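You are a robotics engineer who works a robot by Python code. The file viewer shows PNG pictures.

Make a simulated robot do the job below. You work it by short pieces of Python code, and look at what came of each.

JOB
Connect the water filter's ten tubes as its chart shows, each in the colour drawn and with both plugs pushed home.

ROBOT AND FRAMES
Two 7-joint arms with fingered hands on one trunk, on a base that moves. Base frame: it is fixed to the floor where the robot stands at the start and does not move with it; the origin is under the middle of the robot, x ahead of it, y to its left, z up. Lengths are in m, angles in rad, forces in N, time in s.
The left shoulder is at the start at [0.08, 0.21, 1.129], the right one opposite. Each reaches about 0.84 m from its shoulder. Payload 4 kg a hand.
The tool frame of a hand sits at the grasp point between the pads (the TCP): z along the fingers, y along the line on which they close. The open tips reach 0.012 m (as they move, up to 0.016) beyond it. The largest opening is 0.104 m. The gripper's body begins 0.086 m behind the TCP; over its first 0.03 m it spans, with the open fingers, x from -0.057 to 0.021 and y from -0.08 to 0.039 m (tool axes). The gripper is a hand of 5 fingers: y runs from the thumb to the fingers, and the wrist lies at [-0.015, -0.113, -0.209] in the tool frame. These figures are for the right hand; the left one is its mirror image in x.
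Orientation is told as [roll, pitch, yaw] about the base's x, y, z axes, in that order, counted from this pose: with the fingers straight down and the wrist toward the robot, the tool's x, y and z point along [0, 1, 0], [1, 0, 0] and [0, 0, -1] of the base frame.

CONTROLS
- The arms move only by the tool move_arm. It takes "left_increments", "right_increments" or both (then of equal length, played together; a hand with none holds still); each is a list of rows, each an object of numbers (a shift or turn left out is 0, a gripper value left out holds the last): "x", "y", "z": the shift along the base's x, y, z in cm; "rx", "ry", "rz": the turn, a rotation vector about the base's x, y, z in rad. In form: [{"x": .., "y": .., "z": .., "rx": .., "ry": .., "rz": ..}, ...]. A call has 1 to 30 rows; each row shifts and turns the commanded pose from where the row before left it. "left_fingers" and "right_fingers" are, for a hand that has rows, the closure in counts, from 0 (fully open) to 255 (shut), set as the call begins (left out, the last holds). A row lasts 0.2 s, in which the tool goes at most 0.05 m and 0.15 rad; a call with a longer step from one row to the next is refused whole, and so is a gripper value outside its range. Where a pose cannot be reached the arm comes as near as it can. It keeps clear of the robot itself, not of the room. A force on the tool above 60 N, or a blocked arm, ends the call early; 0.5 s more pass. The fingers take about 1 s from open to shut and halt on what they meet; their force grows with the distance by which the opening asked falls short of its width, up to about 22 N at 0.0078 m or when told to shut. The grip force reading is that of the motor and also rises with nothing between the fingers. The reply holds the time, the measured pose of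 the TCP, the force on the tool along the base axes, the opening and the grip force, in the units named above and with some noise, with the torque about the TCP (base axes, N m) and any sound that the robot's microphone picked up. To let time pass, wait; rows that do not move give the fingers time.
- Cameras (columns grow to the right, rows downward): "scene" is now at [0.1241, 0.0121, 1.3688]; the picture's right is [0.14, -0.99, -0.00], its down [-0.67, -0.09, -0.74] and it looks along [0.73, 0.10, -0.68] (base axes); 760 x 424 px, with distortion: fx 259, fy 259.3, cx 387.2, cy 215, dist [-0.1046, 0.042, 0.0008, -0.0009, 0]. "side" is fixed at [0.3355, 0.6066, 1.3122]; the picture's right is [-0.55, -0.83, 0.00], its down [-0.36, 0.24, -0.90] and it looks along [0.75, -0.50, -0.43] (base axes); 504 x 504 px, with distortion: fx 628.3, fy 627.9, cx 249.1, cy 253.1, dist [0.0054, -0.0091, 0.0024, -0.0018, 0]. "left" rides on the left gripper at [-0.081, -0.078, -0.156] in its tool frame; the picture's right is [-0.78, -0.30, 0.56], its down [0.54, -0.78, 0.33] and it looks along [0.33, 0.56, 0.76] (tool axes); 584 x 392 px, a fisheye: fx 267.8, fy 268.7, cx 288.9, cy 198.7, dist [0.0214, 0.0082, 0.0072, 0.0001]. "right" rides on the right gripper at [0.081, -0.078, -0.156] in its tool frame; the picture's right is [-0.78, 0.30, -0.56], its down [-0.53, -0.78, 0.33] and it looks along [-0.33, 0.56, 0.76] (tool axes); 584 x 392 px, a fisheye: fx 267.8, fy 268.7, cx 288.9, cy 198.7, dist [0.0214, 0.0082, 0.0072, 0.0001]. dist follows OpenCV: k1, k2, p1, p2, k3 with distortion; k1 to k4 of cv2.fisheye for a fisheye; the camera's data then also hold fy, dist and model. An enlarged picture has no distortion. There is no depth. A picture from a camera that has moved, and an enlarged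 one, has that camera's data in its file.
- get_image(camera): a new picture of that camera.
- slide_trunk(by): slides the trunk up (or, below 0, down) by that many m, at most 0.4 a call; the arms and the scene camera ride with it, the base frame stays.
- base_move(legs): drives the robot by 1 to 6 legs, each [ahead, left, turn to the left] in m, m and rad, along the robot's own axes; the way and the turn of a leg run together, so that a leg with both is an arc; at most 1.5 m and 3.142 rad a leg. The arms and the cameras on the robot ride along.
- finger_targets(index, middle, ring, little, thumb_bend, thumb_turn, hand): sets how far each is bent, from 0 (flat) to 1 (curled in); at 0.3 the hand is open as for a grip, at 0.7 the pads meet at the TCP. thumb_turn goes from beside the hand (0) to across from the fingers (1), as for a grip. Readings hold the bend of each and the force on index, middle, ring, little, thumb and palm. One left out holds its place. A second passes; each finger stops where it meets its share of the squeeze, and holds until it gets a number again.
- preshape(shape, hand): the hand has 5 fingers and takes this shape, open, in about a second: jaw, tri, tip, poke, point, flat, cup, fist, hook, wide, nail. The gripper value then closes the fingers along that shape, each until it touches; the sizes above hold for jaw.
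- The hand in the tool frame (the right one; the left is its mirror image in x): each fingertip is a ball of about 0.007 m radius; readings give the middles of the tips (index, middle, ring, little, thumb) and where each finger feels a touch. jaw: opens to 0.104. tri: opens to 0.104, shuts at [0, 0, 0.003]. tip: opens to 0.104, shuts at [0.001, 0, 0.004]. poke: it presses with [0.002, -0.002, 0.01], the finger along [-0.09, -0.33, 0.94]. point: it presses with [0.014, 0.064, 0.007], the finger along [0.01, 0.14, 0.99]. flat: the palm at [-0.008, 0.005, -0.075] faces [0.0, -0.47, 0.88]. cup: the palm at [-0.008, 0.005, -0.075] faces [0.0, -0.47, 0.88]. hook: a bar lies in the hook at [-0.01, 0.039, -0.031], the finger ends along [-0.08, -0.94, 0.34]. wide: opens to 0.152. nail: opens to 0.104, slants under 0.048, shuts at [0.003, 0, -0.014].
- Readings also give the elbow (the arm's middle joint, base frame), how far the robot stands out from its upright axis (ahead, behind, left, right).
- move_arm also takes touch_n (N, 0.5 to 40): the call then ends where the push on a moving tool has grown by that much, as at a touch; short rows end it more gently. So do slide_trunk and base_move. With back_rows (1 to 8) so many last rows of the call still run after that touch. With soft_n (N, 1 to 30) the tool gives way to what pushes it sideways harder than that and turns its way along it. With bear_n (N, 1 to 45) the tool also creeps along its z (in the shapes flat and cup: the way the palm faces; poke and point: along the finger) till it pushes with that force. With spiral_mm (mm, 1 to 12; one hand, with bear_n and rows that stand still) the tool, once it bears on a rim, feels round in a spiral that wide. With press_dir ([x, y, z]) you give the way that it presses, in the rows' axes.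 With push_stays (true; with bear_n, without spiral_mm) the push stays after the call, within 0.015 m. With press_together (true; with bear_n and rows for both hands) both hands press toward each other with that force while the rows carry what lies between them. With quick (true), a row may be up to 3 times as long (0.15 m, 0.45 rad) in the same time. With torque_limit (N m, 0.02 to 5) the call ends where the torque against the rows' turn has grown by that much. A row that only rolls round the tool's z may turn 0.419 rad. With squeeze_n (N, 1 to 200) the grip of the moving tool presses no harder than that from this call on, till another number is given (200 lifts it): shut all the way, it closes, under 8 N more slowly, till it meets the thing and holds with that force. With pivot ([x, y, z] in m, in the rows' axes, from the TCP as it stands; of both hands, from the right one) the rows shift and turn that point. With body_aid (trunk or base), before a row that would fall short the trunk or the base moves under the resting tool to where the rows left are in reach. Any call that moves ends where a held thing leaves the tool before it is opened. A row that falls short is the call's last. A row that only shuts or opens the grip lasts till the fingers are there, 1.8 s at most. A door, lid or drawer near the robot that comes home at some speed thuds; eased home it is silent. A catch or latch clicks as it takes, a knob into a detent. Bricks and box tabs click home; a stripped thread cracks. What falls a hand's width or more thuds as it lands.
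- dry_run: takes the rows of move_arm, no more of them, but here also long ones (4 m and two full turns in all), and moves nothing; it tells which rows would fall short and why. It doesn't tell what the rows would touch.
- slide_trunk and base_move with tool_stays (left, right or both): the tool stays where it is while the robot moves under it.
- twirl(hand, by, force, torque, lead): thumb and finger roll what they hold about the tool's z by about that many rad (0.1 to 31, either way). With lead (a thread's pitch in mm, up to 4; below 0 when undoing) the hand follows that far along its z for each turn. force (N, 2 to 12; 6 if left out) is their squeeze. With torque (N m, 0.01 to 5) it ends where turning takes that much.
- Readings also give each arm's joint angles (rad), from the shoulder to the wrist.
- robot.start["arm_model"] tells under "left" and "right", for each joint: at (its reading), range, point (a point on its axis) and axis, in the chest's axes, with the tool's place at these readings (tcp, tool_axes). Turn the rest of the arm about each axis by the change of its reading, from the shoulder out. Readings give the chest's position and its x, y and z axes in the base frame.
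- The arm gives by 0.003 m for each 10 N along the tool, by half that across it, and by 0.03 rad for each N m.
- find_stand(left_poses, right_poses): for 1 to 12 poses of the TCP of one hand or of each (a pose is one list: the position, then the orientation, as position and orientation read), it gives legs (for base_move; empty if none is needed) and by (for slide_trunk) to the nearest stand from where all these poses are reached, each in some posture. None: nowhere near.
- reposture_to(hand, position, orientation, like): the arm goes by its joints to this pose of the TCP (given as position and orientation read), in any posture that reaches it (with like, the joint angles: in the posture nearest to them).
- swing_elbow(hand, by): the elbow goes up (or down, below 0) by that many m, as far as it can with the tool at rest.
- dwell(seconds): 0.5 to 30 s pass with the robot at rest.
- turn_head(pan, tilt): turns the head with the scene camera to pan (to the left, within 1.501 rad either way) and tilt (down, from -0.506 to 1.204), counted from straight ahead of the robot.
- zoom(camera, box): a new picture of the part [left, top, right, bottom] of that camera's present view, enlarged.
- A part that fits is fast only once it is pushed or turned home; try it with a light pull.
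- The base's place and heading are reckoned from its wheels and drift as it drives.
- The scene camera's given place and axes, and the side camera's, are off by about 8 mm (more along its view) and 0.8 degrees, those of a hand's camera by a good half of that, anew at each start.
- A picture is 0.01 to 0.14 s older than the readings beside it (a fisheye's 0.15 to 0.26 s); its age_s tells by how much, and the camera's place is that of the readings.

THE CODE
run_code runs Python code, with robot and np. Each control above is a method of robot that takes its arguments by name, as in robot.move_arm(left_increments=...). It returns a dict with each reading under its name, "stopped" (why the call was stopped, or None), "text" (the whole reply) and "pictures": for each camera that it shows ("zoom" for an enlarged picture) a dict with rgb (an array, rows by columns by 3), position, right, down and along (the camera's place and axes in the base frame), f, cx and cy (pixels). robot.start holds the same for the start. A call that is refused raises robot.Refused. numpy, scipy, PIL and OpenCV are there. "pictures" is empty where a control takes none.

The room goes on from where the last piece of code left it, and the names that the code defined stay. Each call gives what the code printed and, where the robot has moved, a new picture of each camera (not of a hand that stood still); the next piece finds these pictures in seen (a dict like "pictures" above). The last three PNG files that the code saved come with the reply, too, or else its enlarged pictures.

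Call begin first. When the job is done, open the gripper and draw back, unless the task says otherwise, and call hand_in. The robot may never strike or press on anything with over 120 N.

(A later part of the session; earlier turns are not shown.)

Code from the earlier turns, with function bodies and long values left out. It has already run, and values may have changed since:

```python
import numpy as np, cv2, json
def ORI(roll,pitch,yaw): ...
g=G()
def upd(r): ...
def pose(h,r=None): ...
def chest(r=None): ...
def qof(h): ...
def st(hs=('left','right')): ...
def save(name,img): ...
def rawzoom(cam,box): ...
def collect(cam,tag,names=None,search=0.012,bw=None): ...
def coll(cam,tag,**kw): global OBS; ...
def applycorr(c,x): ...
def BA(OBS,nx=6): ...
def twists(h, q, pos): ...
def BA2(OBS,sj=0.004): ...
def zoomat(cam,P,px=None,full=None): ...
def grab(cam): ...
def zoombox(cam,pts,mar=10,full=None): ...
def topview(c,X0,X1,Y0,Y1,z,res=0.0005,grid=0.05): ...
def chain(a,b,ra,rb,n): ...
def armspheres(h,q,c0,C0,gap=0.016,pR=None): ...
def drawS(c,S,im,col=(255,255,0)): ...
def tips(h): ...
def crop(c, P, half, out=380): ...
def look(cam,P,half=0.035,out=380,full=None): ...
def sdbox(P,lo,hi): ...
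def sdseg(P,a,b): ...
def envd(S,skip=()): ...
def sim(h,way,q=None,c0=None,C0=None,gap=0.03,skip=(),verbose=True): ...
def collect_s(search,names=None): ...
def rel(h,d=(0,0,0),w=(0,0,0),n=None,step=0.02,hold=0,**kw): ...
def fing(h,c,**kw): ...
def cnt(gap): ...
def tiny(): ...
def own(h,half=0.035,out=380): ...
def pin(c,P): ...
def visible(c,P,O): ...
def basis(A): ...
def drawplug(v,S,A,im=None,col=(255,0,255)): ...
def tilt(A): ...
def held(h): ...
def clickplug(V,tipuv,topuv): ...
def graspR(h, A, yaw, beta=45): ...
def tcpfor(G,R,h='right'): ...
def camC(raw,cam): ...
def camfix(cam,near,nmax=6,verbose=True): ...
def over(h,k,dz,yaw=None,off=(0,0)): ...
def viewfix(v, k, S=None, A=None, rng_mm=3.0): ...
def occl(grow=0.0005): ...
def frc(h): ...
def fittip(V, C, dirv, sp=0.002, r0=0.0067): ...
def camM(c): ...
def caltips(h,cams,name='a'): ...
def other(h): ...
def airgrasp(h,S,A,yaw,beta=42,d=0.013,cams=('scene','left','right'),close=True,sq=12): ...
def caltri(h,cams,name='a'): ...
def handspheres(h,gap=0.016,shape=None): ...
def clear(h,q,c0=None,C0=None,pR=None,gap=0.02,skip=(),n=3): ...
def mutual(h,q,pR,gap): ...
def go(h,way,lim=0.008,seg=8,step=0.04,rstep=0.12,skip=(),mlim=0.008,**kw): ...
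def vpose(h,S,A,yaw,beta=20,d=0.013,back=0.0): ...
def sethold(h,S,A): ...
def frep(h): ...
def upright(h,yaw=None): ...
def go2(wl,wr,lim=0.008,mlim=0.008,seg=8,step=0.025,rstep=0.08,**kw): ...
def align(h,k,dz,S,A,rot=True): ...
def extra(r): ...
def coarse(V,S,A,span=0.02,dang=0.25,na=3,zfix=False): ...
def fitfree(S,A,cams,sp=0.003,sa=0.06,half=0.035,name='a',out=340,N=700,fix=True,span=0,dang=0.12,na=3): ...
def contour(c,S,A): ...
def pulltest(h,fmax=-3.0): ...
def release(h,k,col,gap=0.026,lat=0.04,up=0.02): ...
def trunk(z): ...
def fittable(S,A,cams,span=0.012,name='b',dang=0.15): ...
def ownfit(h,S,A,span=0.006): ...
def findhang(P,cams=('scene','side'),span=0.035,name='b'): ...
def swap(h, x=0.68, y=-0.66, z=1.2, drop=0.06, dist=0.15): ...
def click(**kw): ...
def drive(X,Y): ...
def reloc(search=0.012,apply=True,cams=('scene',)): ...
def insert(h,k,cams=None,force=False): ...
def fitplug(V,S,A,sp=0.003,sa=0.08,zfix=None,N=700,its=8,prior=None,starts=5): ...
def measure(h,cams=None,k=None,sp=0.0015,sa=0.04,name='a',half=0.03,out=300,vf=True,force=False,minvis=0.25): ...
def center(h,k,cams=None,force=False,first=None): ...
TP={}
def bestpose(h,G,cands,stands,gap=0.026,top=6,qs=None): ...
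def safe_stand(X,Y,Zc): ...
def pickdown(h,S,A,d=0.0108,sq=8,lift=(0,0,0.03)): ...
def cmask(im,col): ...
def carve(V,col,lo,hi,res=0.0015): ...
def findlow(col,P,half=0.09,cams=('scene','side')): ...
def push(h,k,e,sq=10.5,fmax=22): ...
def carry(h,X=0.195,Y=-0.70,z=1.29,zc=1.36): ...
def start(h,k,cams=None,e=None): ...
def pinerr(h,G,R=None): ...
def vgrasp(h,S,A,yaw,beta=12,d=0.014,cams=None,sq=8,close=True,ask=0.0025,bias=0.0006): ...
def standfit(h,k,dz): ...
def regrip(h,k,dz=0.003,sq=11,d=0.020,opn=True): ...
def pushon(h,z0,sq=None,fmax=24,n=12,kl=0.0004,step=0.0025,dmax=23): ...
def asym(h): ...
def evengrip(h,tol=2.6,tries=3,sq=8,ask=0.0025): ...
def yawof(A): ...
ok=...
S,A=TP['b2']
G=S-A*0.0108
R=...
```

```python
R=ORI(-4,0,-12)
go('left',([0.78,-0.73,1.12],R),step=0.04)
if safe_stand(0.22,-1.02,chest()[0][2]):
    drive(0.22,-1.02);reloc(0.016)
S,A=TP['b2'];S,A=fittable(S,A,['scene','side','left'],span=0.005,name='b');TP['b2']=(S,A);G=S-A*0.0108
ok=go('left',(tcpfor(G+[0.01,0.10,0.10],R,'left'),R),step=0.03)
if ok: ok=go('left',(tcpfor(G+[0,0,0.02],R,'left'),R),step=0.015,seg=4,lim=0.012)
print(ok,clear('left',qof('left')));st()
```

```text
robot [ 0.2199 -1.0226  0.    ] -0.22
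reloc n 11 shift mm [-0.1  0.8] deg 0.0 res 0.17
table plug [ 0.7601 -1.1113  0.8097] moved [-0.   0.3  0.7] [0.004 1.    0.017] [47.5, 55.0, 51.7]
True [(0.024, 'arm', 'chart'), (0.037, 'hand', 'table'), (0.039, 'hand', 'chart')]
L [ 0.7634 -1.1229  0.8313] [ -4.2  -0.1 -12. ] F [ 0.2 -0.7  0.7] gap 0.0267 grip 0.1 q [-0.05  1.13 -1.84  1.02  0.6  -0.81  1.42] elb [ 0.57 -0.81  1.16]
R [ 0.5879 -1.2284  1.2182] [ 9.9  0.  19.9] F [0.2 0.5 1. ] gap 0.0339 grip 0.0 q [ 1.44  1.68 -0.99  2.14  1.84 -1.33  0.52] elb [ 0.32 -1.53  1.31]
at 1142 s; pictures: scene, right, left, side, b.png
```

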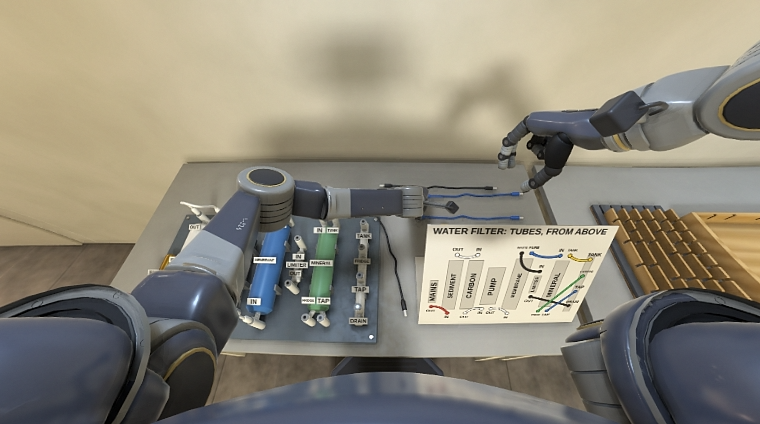

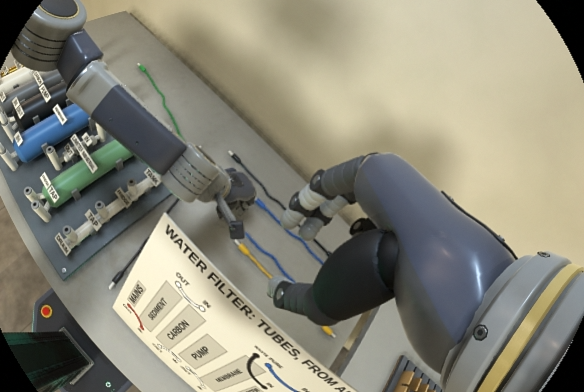

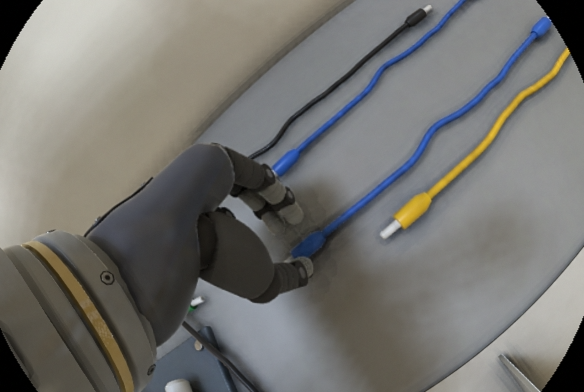

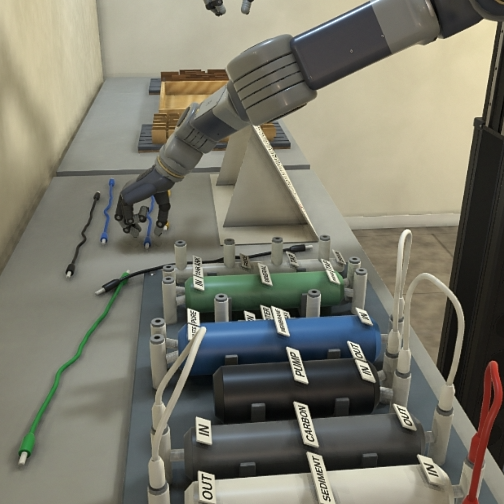

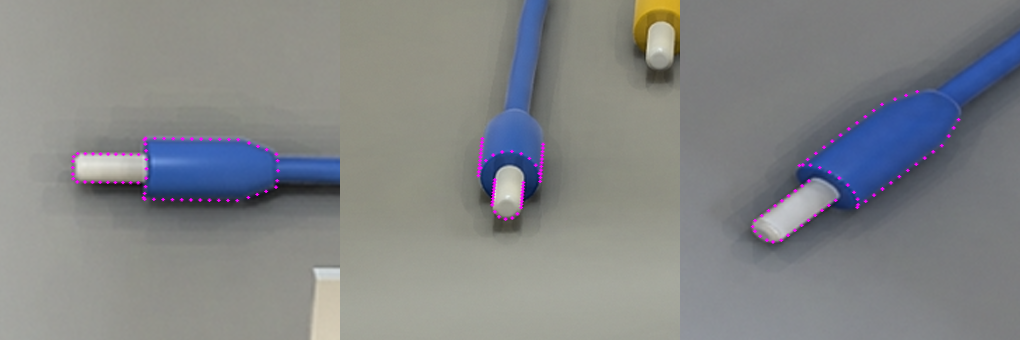

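```python
S,A=TP['b2']
ok=pickdown('left',S,A,sq=8,lift=(0.004,0.012,0.02))
if ok:
    ok=go('left',[([0.775,-1.06,0.93],None),([0.78,-1.03,1.10],ORI(-2,0,-6)),([0.75,-1.0,1.27],ORI(0,0,0))],step=0.035,seg=5)
    frep('left')
    Pm=np.array([0.75,-1.08,1.05]);save('b',np.hstack([look('scene',Pm,0.3,500)['rgb'],look('side',Pm,0.3,500)['rgb']]))
```

```text
own fit moved [ 1.7 -5.   0. ] [25.0]
  G-pinch in tool mm [-3.5  1.  19.7]
STOP stopped in row 7 (left hand): the force on the tool changed by as much as was asked; the commanded pose now lies on the row's line, as far along as the tool got
  touch [ 0.7639 -1.1273  0.8119] [0.1, 1.3, 0.0, 0.0, 0.1, 0.0]
  pinch z 0.809
  gap 0.0088 grip 8.1 [3.6, 3.3, 6.0] [[-0.0093, 0.0087, 0.0035], [0.0087, 0.01, 0.003], [-0.0006, -0.0124, 0.0032]] [0.68, 0.69, 0.96, 0.97, 0.65, 1.0]
  gap 0.0067 grip 7.9 [4.3, 3.0, 7.0] [[-0.0094, 0.0089, 0.0053], [0.0092, 0.0085, 0.0041], [-0.0006, -0.0124, 0.0032]] [0.67, 0.69, 1.0, 1.0, 0.66, 1.0]
  gap 0.0066 grip 7.4 [3.7, 3.0, 6.6] [[-0.0089, 0.0087, 0.0034], [0.0092, 0.0085, 0.0041], [-0.0006, -0.0124, 0.0032]] [0.67, 0.69, 1.0, 1.0, 0.66, 1.0]
at 1155 s; pictures: scene, left, side, a.png, b.png
```

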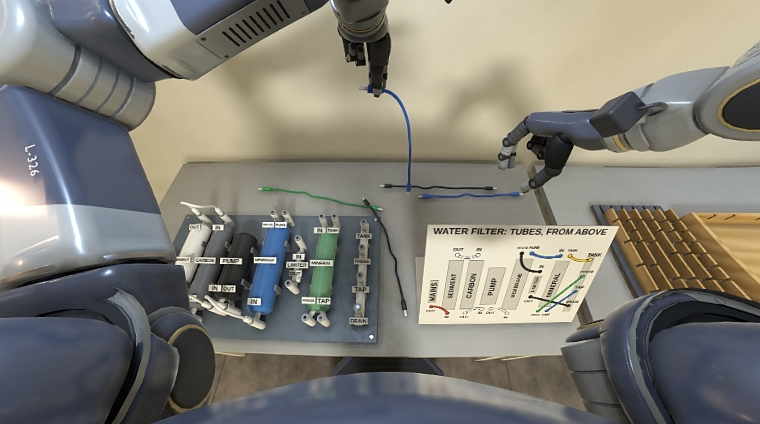

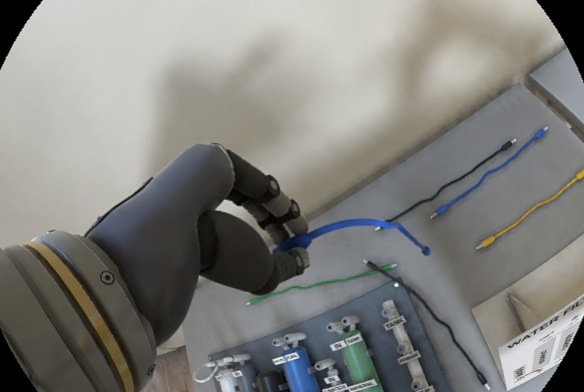

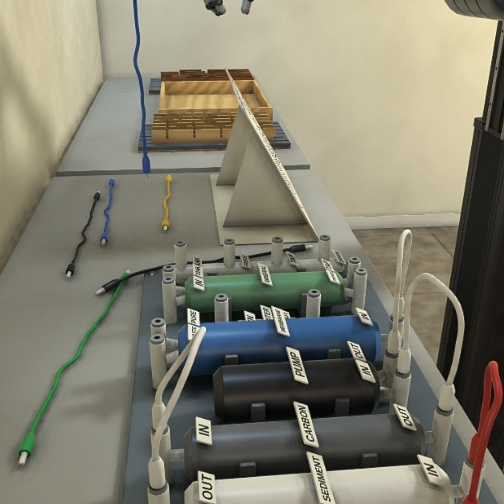

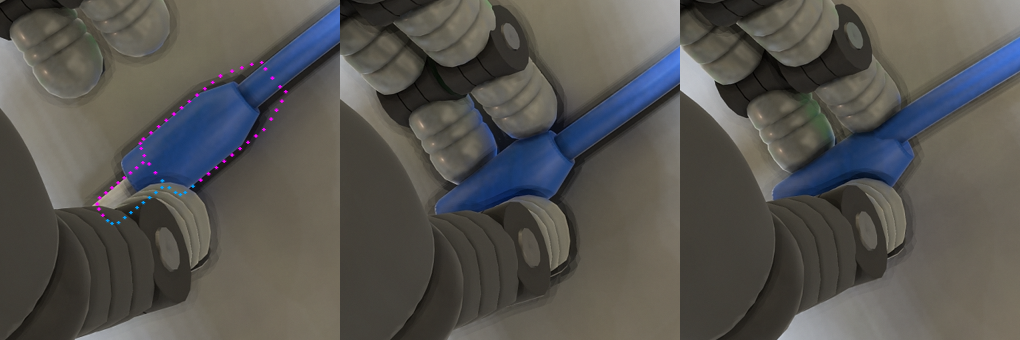

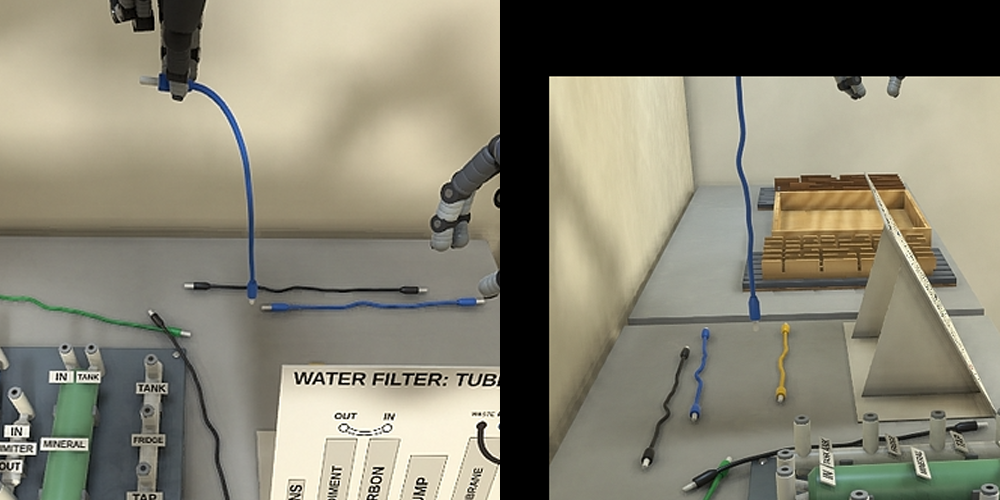

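```python
ok=carry('left',z=1.34,zc=1.38)
if ok and safe_stand(0.2,-0.74,chest()[0][2]):
    drive(0.2,-0.74)
    go('right',([0.64,-0.95,1.16],ORI(12,0,15)))
    reloc(0.016);upd(robot.dwell(seconds=2));frep('left')
    S,A=findhang(findlow('blue',pose('left')[0]+[0,-0.085,-0.30]),span=0.015);g.SA=(S,A)
st()
```

```text
STOP stopped in leg 1: the held thing left the tool; the commanded pose is now the measured one
robot [ 0.1977 -0.7706  0.    ] 0.3
reloc n 10 shift mm [ 0.5 -2.1] deg 0.01 res 0.22
  gap 0.0001 grip 7.8 [0.0, 0.0, 0.0] [[-0.0079, 0.0035, 0.0039], [0.0089, 0.0024, 0.0035], [0.0001, -0.0056, 0.0012]] [0.7, 0.71, 1.0, 1.0, 0.7, 1.0]
Traceback (most recent call last):
  File "code173", line 6, in <module>
    S,A=findhang(findlow('blue',pose('left')[0]+[0,-0.085,-0.30]),span=0.015);g.SA=(S,A)
                 ~~~~~~~^^^^^^^^^^^^^^^^^^^^^^^^^^^^^^^^^^^^^^^^^
  File "code100", line 7, in findlow
    n=np.array([len(x) for x in cKDTree(Q).query_ball_point(Q,0.008)]);B=Q[n>0.75*n.max()];B=B[np.linalg.norm(B-B[B[:,2].argmin()],axis=1)<0.025]
                                                                                  ~~~~~^^
ValueError: zero-size array to reduction operation maximum which has no identity
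at 1165 s; pictures: scene, right, left, side, 3200_zoom.png, 3203_zoom.png, 3205_zoom.png
```

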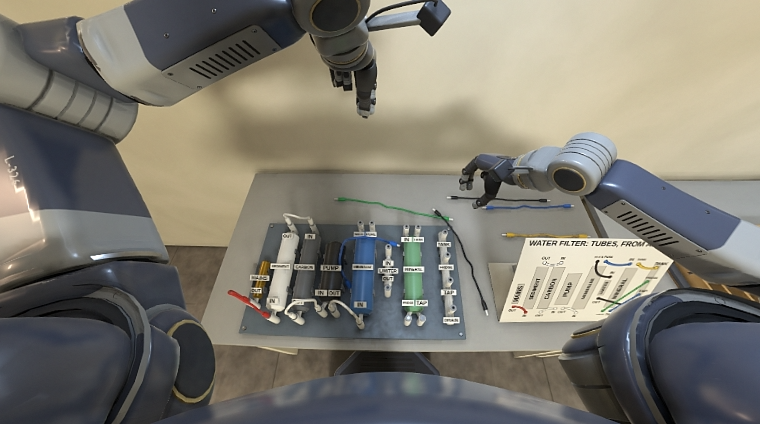

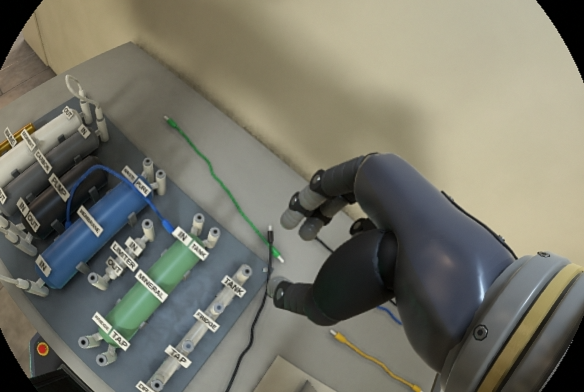

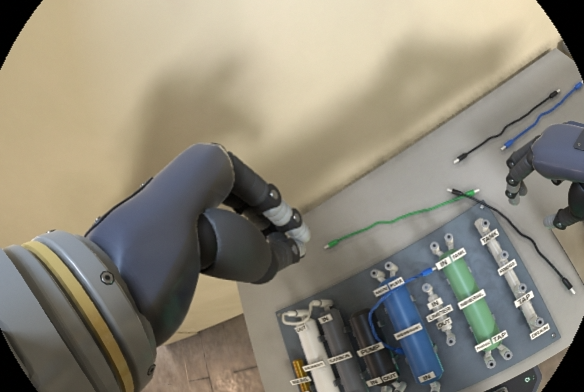

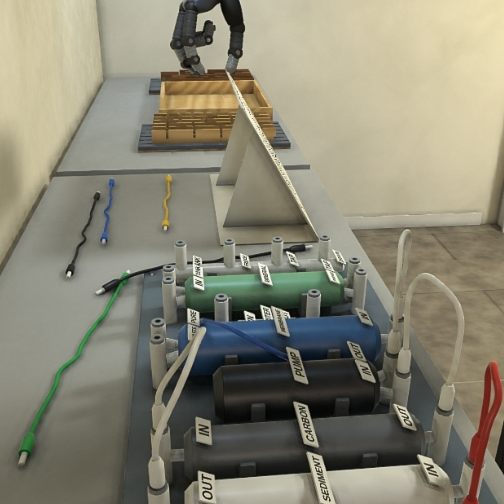

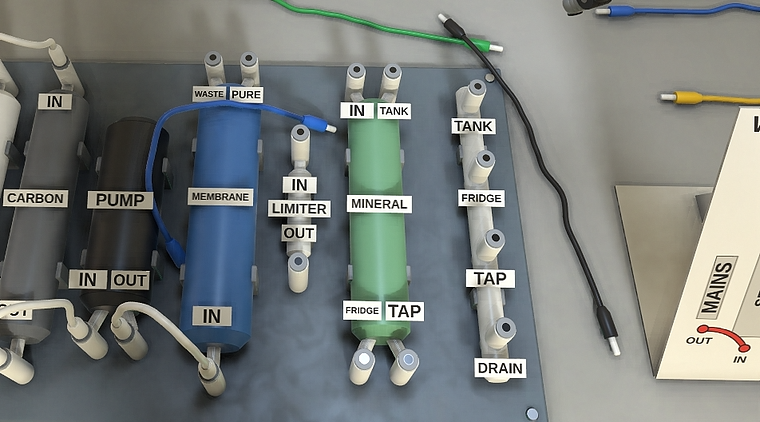

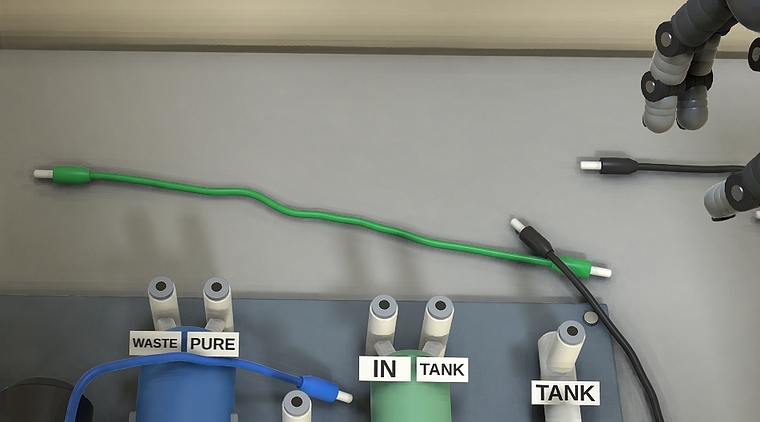

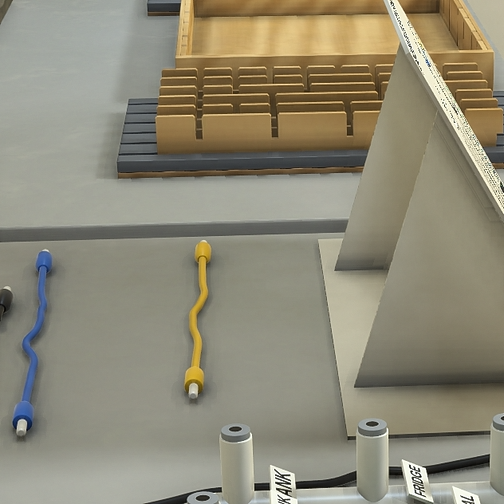

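```python
fing('left',cnt(0.03))
go2(([0.62,-0.52,1.10],ORI(-12,0,-20)),([0.66,-0.88,1.08],ORI(12,0,20)),step=0.04)
Pm=np.array([0.63,-0.70,0.86]);g.V=[look(c,Pm,0.13,600,full=(camfix(c,Pm,nmax=4,verbose=False) if c!='side' else grab(c))) for c in ('scene','right','left','side')]
save('a',np.hstack([v['rgb'] for v in g.V[:2]]));save('b',np.hstack([v['rgb'] for v in g.V[2:]]));st()
```

```text
L [ 0.621  -0.5186  1.1016] [-12.2  -0.1 -19.8] F [-0.7  0.6 -0.7] gap 0.028 grip 0.0 q [ 1.52  1.16 -1.62  1.98  1.31 -1.02  0.13] elb [ 0.27 -0.29  1.26]
R [ 0.6607 -0.8806  1.0786] [11.8  0.3 20.1] F [ 0.6  0.4 -0.1] gap 0.0339 grip 0.1 q [ 1.01  1.23 -1.74  1.94  0.93 -0.92  0.78] elb [ 0.42 -1.23  1.29]
at 1170 s; pictures: scene, right, left, side, a.png, b.png
```

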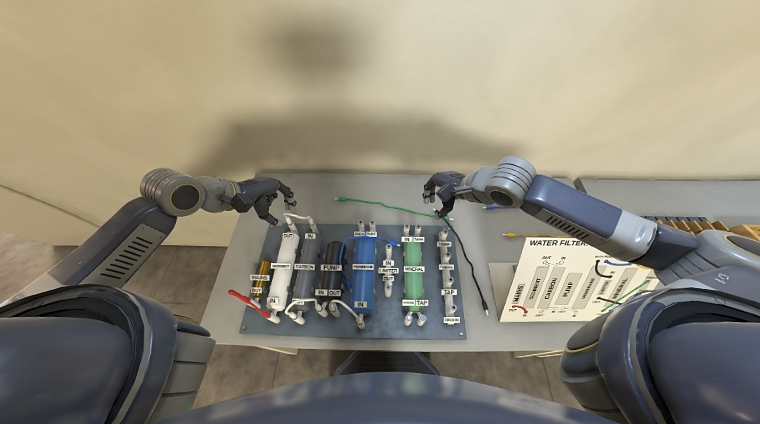

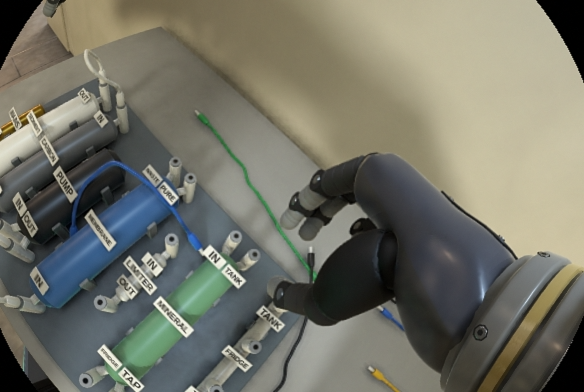

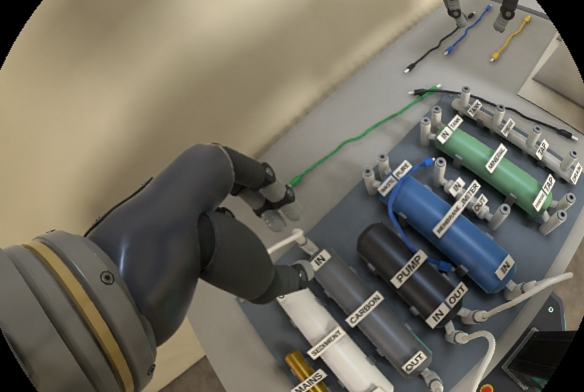

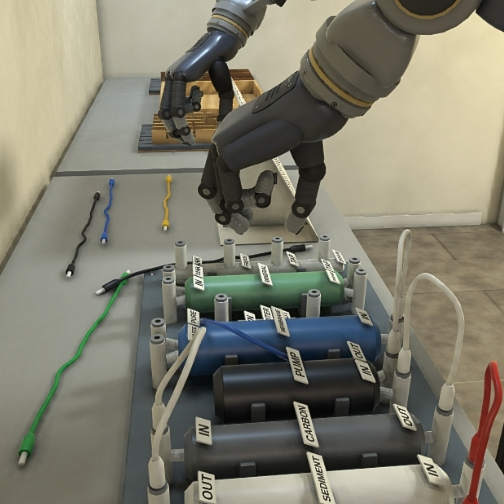

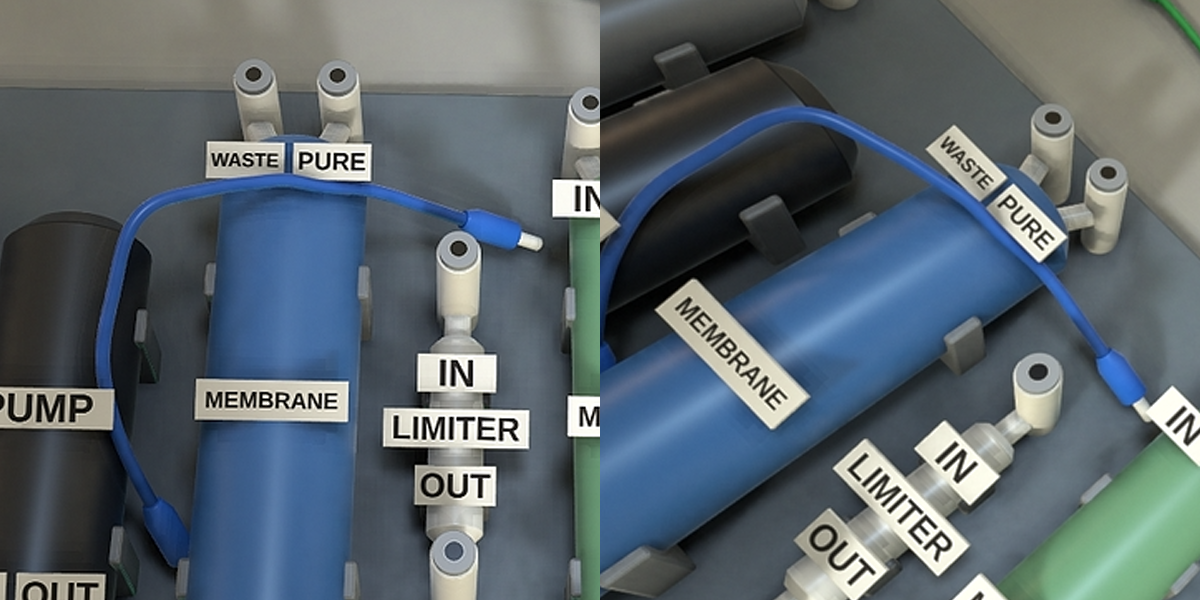

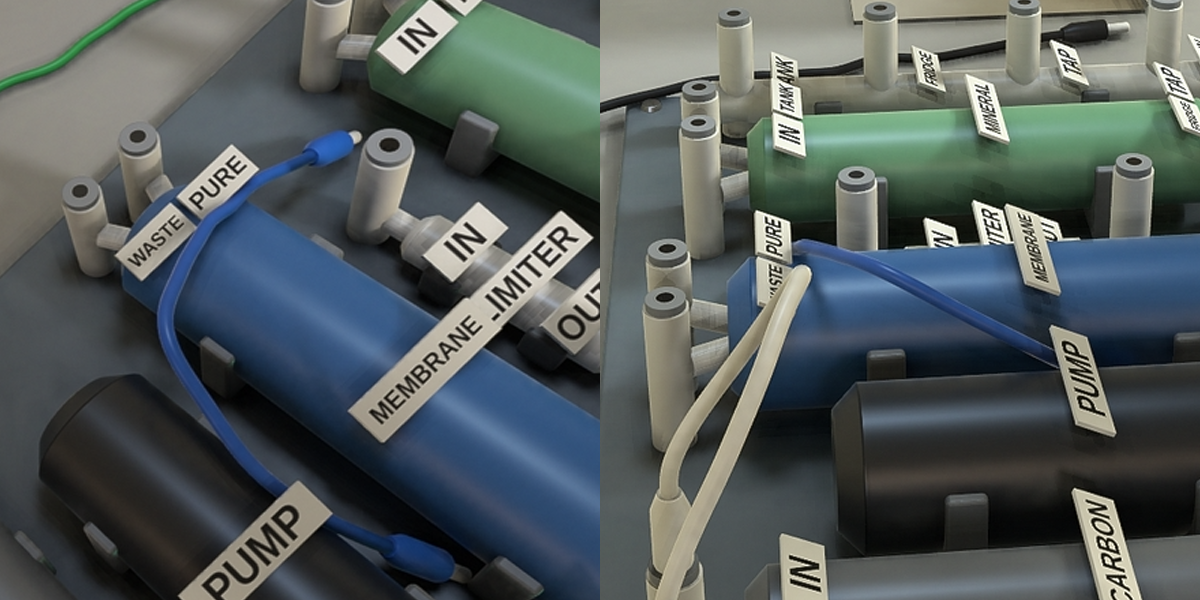

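```python
from scipy.interpolate import splprep,splev
def dens(pl,n=300):
    t,_=splprep(np.array(pl,float).T,s=0,k=2);return np.array(splev(np.linspace(0,1,n),t)).T
def ray(v,u,w):
    d=v['along']+(u-v['cx'])/v['f']*v['right']+(w-v['cy'])/v['f']*v['down'];return d/np.linalg.norm(d)
def curve3d(v0,pts,others,zr=(0.81,1.0)):
    out=[]
    for u,w in pts:
        d=ray(v0,u,w);zs=np.arange(*zr,0.0005);P=v0['position']+((zs-v0['position'][2])/d[2])[:,None]*d;c=0
        for v,pl in others: c=c+np.linalg.norm(pin(v,P)[0][:,None]-dens(pl)[None],axis=2).min(1)**2
        i=c.argmin();out.append(P[i]);print((u,w),P[i].round(4),round(float(np.sqrt(c[i])),1))
    return np.array(out)
plR=[(3,300),(22,232),(58,186),(110,152),(160,124),(198,115),(250,133),(310,168),(370,202),(430,260),(470,305),(506,355)]
plL=[(390,546),(335,520),(275,486),(225,435),(190,385),(166,330),(175,280),(200,235),(250,190),(305,158)]
plS=[(200,245),(235,252),(290,275),(350,305),(410,335),(452,353)]
C=curve3d(g.V[0],[(460,217),(400,198),(340,186),(280,181),(220,188),(180,195),(150,204),(132,222),(120,260),(108,310),(104,360),(112,420),(150,500)],[(g.V[1],plR),(g.V[2],plL)])
```

```text
(460, 217) [ 0.6808 -0.769   0.84  ] 1.0
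(400, 198) [ 0.6797 -0.7421  0.8605] 2.6
(340, 186) [ 0.6748 -0.7165  0.881 ] 2.4
(280, 181) [ 0.6704 -0.6914  0.8935] 0.8
(220, 188) [ 0.6615 -0.6673  0.9035] 5.2
(180, 195) [ 0.6536 -0.6521  0.912 ] 4.0
(150, 204) [ 0.6462 -0.6411  0.918 ] 4.3
(132, 222) [ 0.6397 -0.6338  0.9145] 3.3
(120, 260) [ 0.6257 -0.6293  0.9075] 2.2
(108, 310) [ 0.6079 -0.6248  0.8975] 1.5
(104, 360) [ 0.5897 -0.6238  0.8885] 2.9
(112, 420) [ 0.5699 -0.6268  0.873 ] 4.1
(150, 500) [ 0.5466 -0.6407  0.8425] 42.5
at 1170 s; pictures: none, as the robot has not moved
```

```python
R=ORI(0,0,35);T=np.array([0.649,-0.645,0.897])
way=[(T+[0,0,0.07],R),(T,R)]
go('left',([0.58,-0.44,1.16],ORI(-15,0,-20)),step=0.04)
sim('right',way);fing('right',cnt(0.03))
ok=go('right',way[0],step=0.03)
if ok: ok=go('right',way[1],step=0.008,touch_n=3,lim=0.003)
save('b',np.hstack([look(c,T,0.06,450)['rgb'] for c in ('scene','right','left','side')]))
```

```text
r [ 0.649 -0.645  0.967] ok [ 0.07  1.02 -1.69  1.39  0.49 -0.97  1.03] elb [ 0.53 -1.02  1.23] [('tips-cart', 0.082), ('tips-sock', 0.092), ('hand-cart', 0.098)]
r [ 0.649 -0.645  0.897] ok [ 0.03  0.9  -1.73  1.2   0.38 -0.81  1.07] elb [ 0.52 -1.    1.2 ] [('tips-cart', 0.012), ('hand-cart', 0.028), ('hand-sock', 0.05)]
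at 1179 s; pictures: scene, right, left, side, b.png
```

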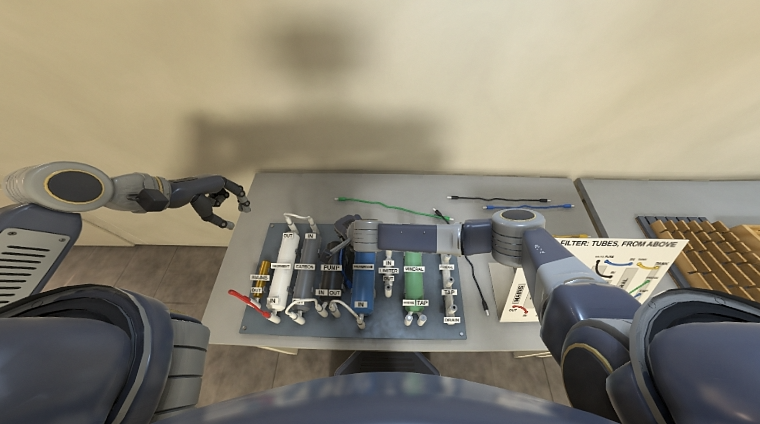

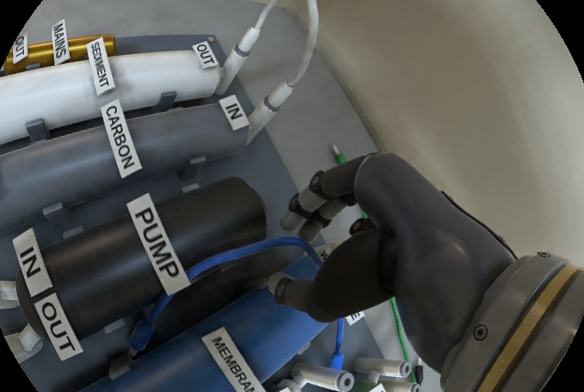

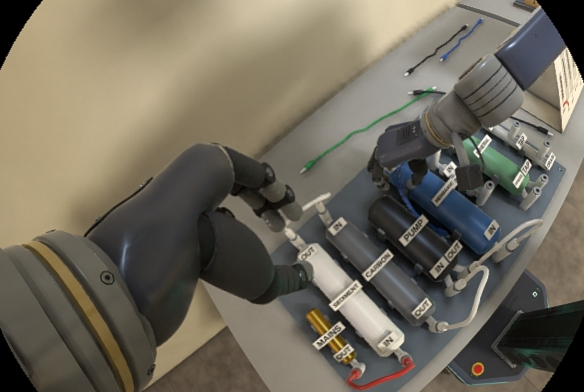

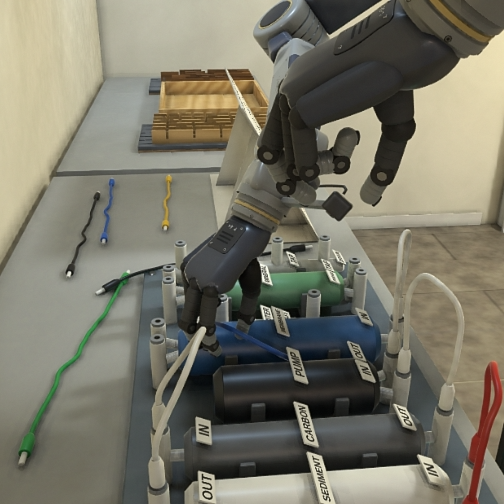

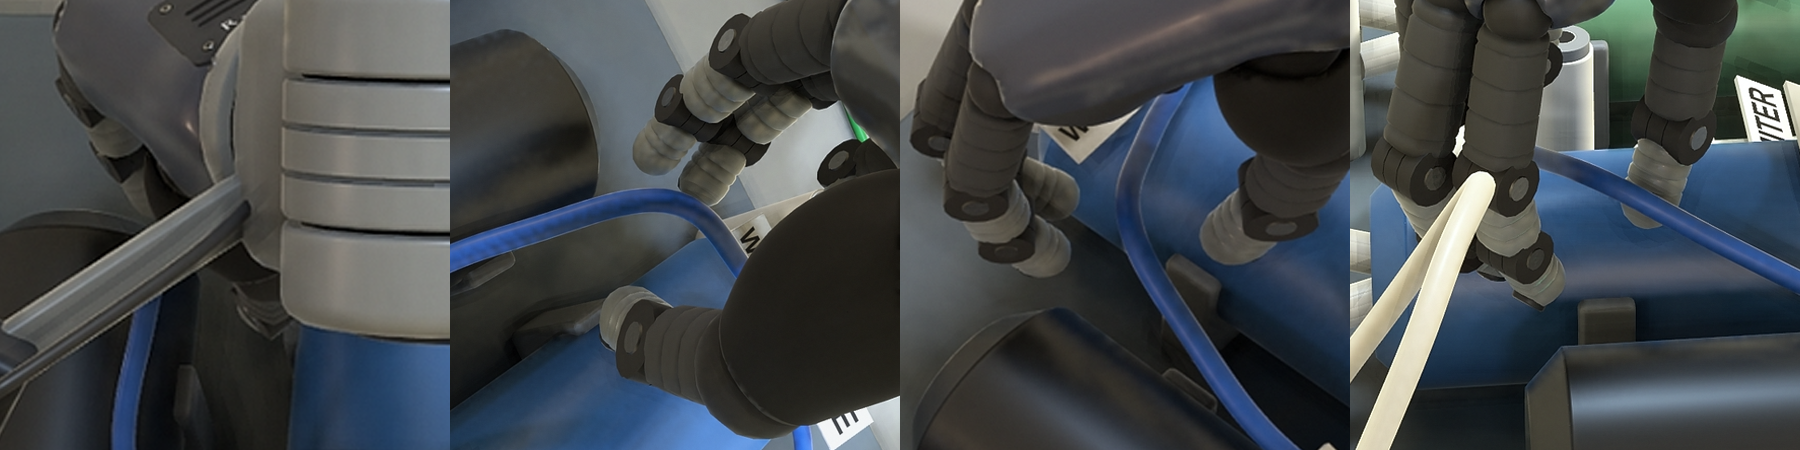

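```python
fing('right',255,squeeze_n=7);frep('right')
ok=go('right',[([0.652,-0.66,0.95],None),([0.65,-0.68,1.03],ORI(0,0,25))],step=0.012,touch_n=3,lim=0.003);print(ok,frc('right'))
if ok: ok=go('right',([0.66,-0.74,1.22],ORI(15,0,10)),step=0.025,touch_n=4)
upd(robot.dwell(seconds=3));frep('right')
Pm=pose('right')[0]+[0,0,-0.08];g.V=[look(c,Pm,0.16,500) for c in ('scene','side','left')]
save('b',np.hstack([v['rgb'] for v in g.V]))
```

```text
gap 0.0002 grip 6.7 [0.0, 0.0, 0.0] [[0.0085, 0.0039, 0.0045], [-0.009, 0.0022, 0.0036], [-0.0004, -0.0058, 0.0029]] [0.7, 0.71, 0.96, 0.97, 0.7, 1.0]
True [-0.2275 -0.2197 -0.4   ]
  gap 0.0002 grip 7.1 [0.0, 0.1, 0.1] [[0.0087, 0.0035, 0.0041], [-0.0093, 0.0019, 0.0031], [0.0008, -0.0032, 0.0024]] [0.71, 0.71, 1.0, 1.0, 0.7, 1.0]
at 1199 s; pictures: scene, right, side, b.png
```

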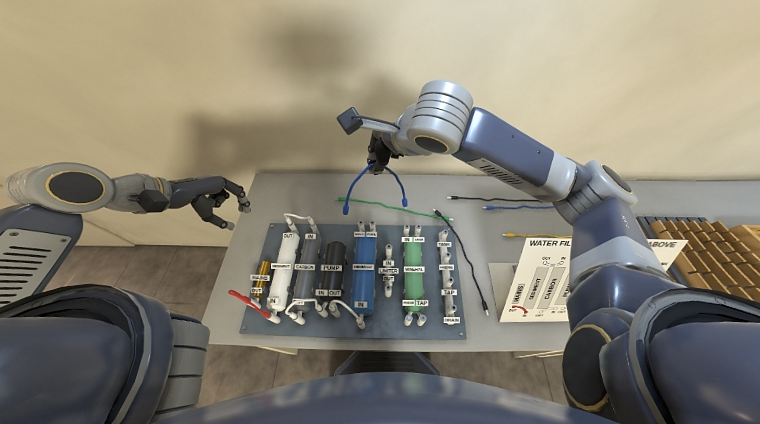

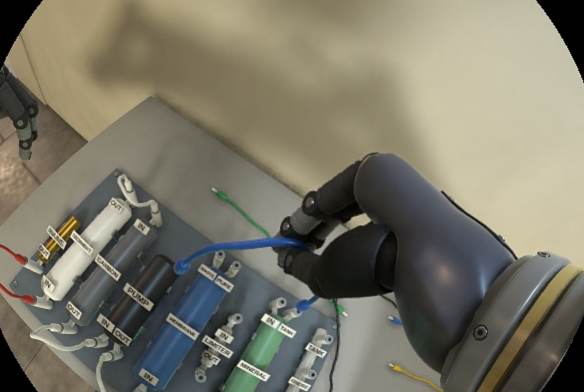

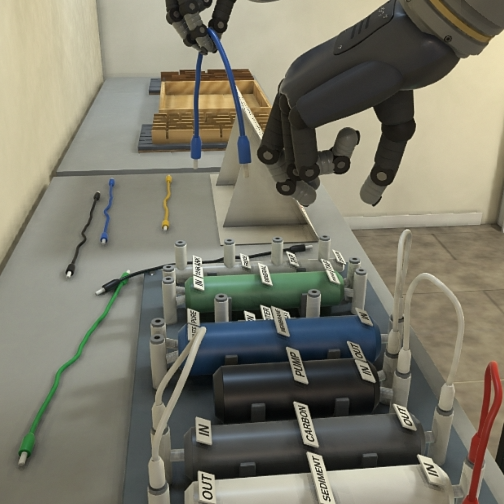

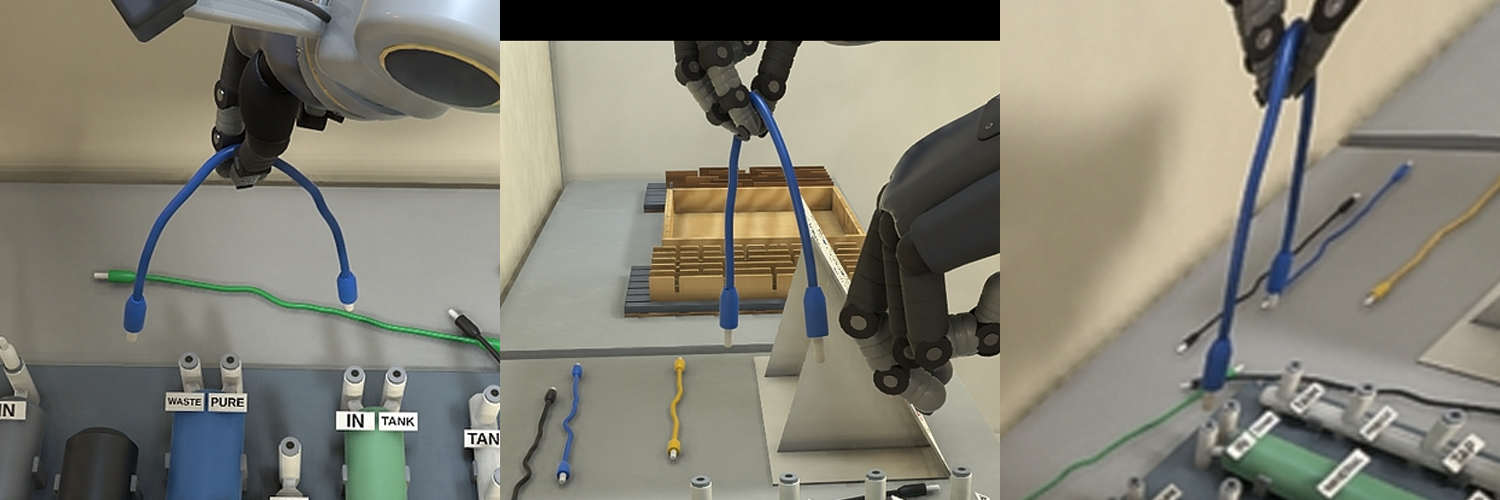

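```python
go('right',([0.66,-0.74,1.22],ORI(32,0,5)),step=0.02,rstep=0.05);upd(robot.dwell(seconds=2.5))
P0=np.array([0.63,-0.665,1.10])
S,A=findhang(findlow('blue',P0,half=0.05),span=0.012);g.SA=(S,A)
ok=None
if min(g.sc)>12:
    pre=vpose('left',S,A,-20,15,0.014,back=0.06)
    if go('left',pre,step=0.03):
        ok=vgrasp('left',S,A,-20,beta=15,d=0.014,cams=['scene','left','side'],bias=-0.0006)
        if ok: print(evengrip('left'));measure('left',sp=0.002,sa=0.08)
print(ok)
```

```text
plug body near [ 0.6238 -0.6724  1.1191] 509
free [ 0.6231 -0.6693  1.1064] moved [-0.7  3.1 -0.7] axis [-0.076  0.221 -0.972] [33.8, 41.1] t 1203.8
free [ 0.6221 -0.6713  1.1061] moved [-0.9 -2.  -0.4] axis [-0.07   0.221 -0.973] [34.9, 16.9, 28.7] t 1206.5
free [ 0.6221 -0.6715  1.1057] moved [-0.1 -0.2 -0.4] axis [-0.087  0.211 -0.974] [26.1, 20.8, 38.6] t 1207.8
  G-pinch in tool mm [-0.9  0.7  0.3]
  gap 0.004 grip 6.6 [3.9, 3.0, 6.7] [[-0.0092, 0.0072, 0.0043], [0.008, 0.0091, 0.0036], [0.0009, -0.0111, 0.0032]] [0.69, 0.68, 0.98, 0.99, 0.68, 1.0]
  gap 0.0027 grip 1.4 [2.1, 1.1, 2.5] [[-0.009, 0.0066, 0.0056], [0.0091, 0.0092, 0.0036], [-0.0003, -0.0123, 0.0031]] [0.68, 0.68, 0.99, 1.0, 0.68, 1.0]
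left tilt [-6.3 11.4] inhand [ 4.3 -2.3 16.4] [ 0.22 -0.03  0.97] {'scene': 13.8, 'left': 15.1, 'right': 5.7, 'side': 22.0} [ 0.6215 -0.6687  1.0898] 
  asym -2.6
  gap 0.0057 grip 5.5 [2.4, 1.9, 4.3] [[-0.0094, 0.0092, 0.0039], [0.0092, 0.0075, 0.0038], [-0.0003, -0.0113, 0.002]] [0.68, 0.7, 1.0, 1.0, 0.67, 1.0]
  asym 1.7
True
left tilt [-6.9  8.9] inhand [ 2.  -1.7 15.4] [ 0.18 -0.03  0.98] {'scene': 20.9, 'left': 10.8, 'right': 7.9, 'side': 23.9} [ 0.6211 -0.6704  1.0896] 
True
at 1217 s; pictures: scene, right, left, side, b.png, a.png
```

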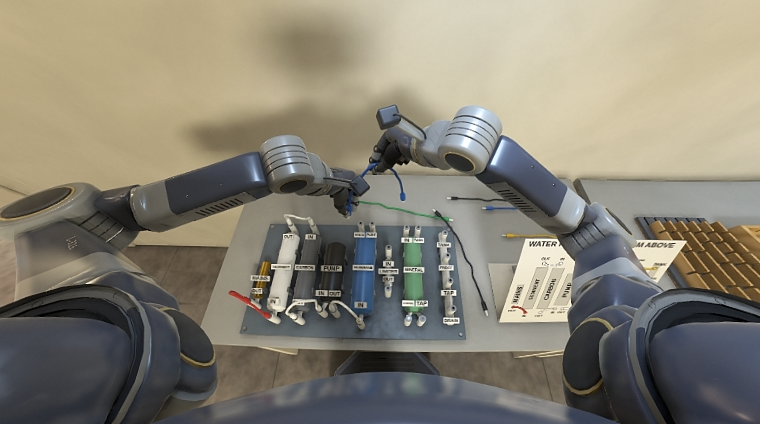

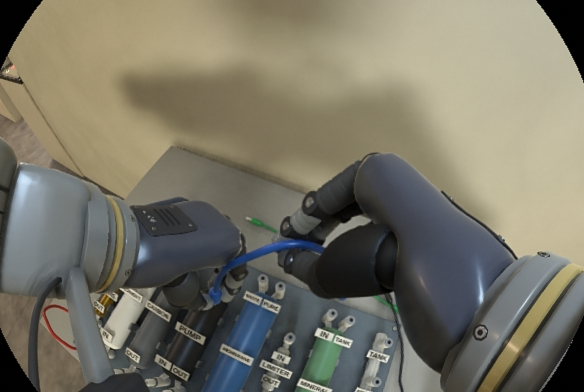

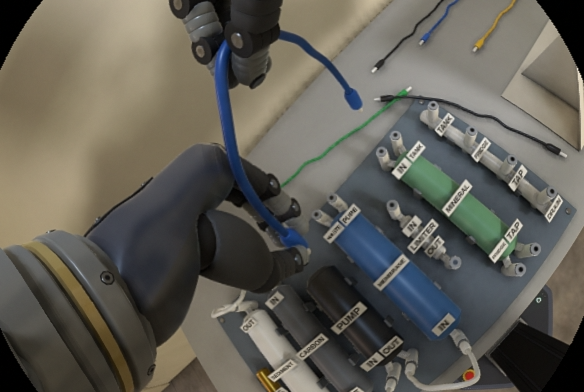

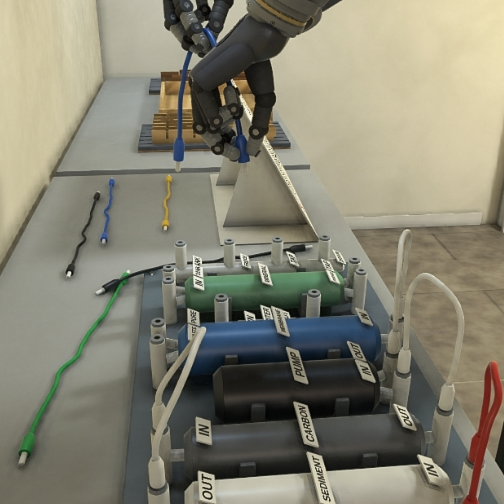

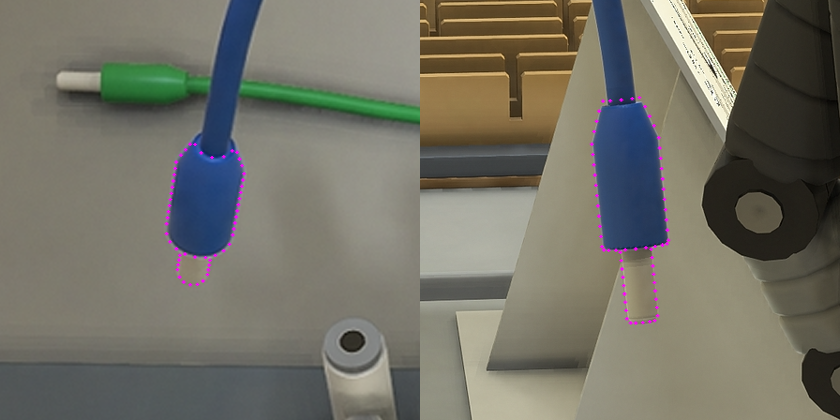

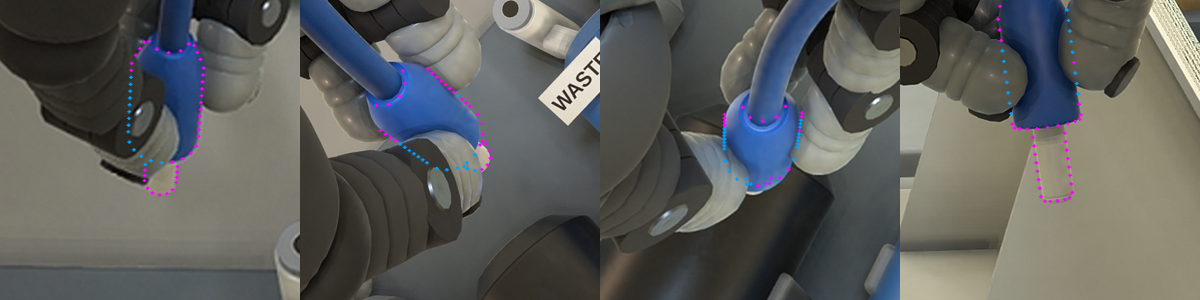

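```python
ok=go2(([0.64,-0.62,1.20],ORI(-12,0,-15)),([0.66,-0.76,1.22],ORI(32,0,5)),step=0.02)
if ok: ok=go2(([0.66,-0.64,1.28],ORI(-12,0,-10)),([0.66,-0.77,1.22],ORI(32,0,5)),step=0.02)
frep('left')
if ok:
    fing('right',cnt(0.04));r=rel('right',[0,-0.10,0.01],n=5);upd(robot.dwell(seconds=3.5));frep('left')
    S,A=findhang(findlow('blue',pose('left')[0]+[0,-0.09,-0.21]),span=0.012);g.SA=(S,A)
```

```text
gap 0.0062 grip 5.5 [3.4, 1.8, 4.7] [[-0.009, 0.0086, 0.0043], [0.0089, 0.009, 0.0038], [0.001, -0.0125, 0.0031]] [0.67, 0.69, 1.0, 1.0, 0.66, 1.0]
  gap 0.0058 grip 6.1 [3.3, 1.1, 4.2] [[-0.009, 0.0086, 0.0043], [0.0087, 0.0094, 0.0037], [-0.0008, -0.0123, 0.0036]] [0.67, 0.69, 1.0, 1.0, 0.66, 1.0]
plug body near [ 0.6507 -0.7355  1.0271] 900
free [ 0.6515 -0.7358  1.0146] moved [ 0.8 -0.3 -0.5] axis [ 0.038 -0.018 -0.999] [37.6, 41.7] t 1228.9
at 1229 s; pictures: scene, right, left, side, b.png
```

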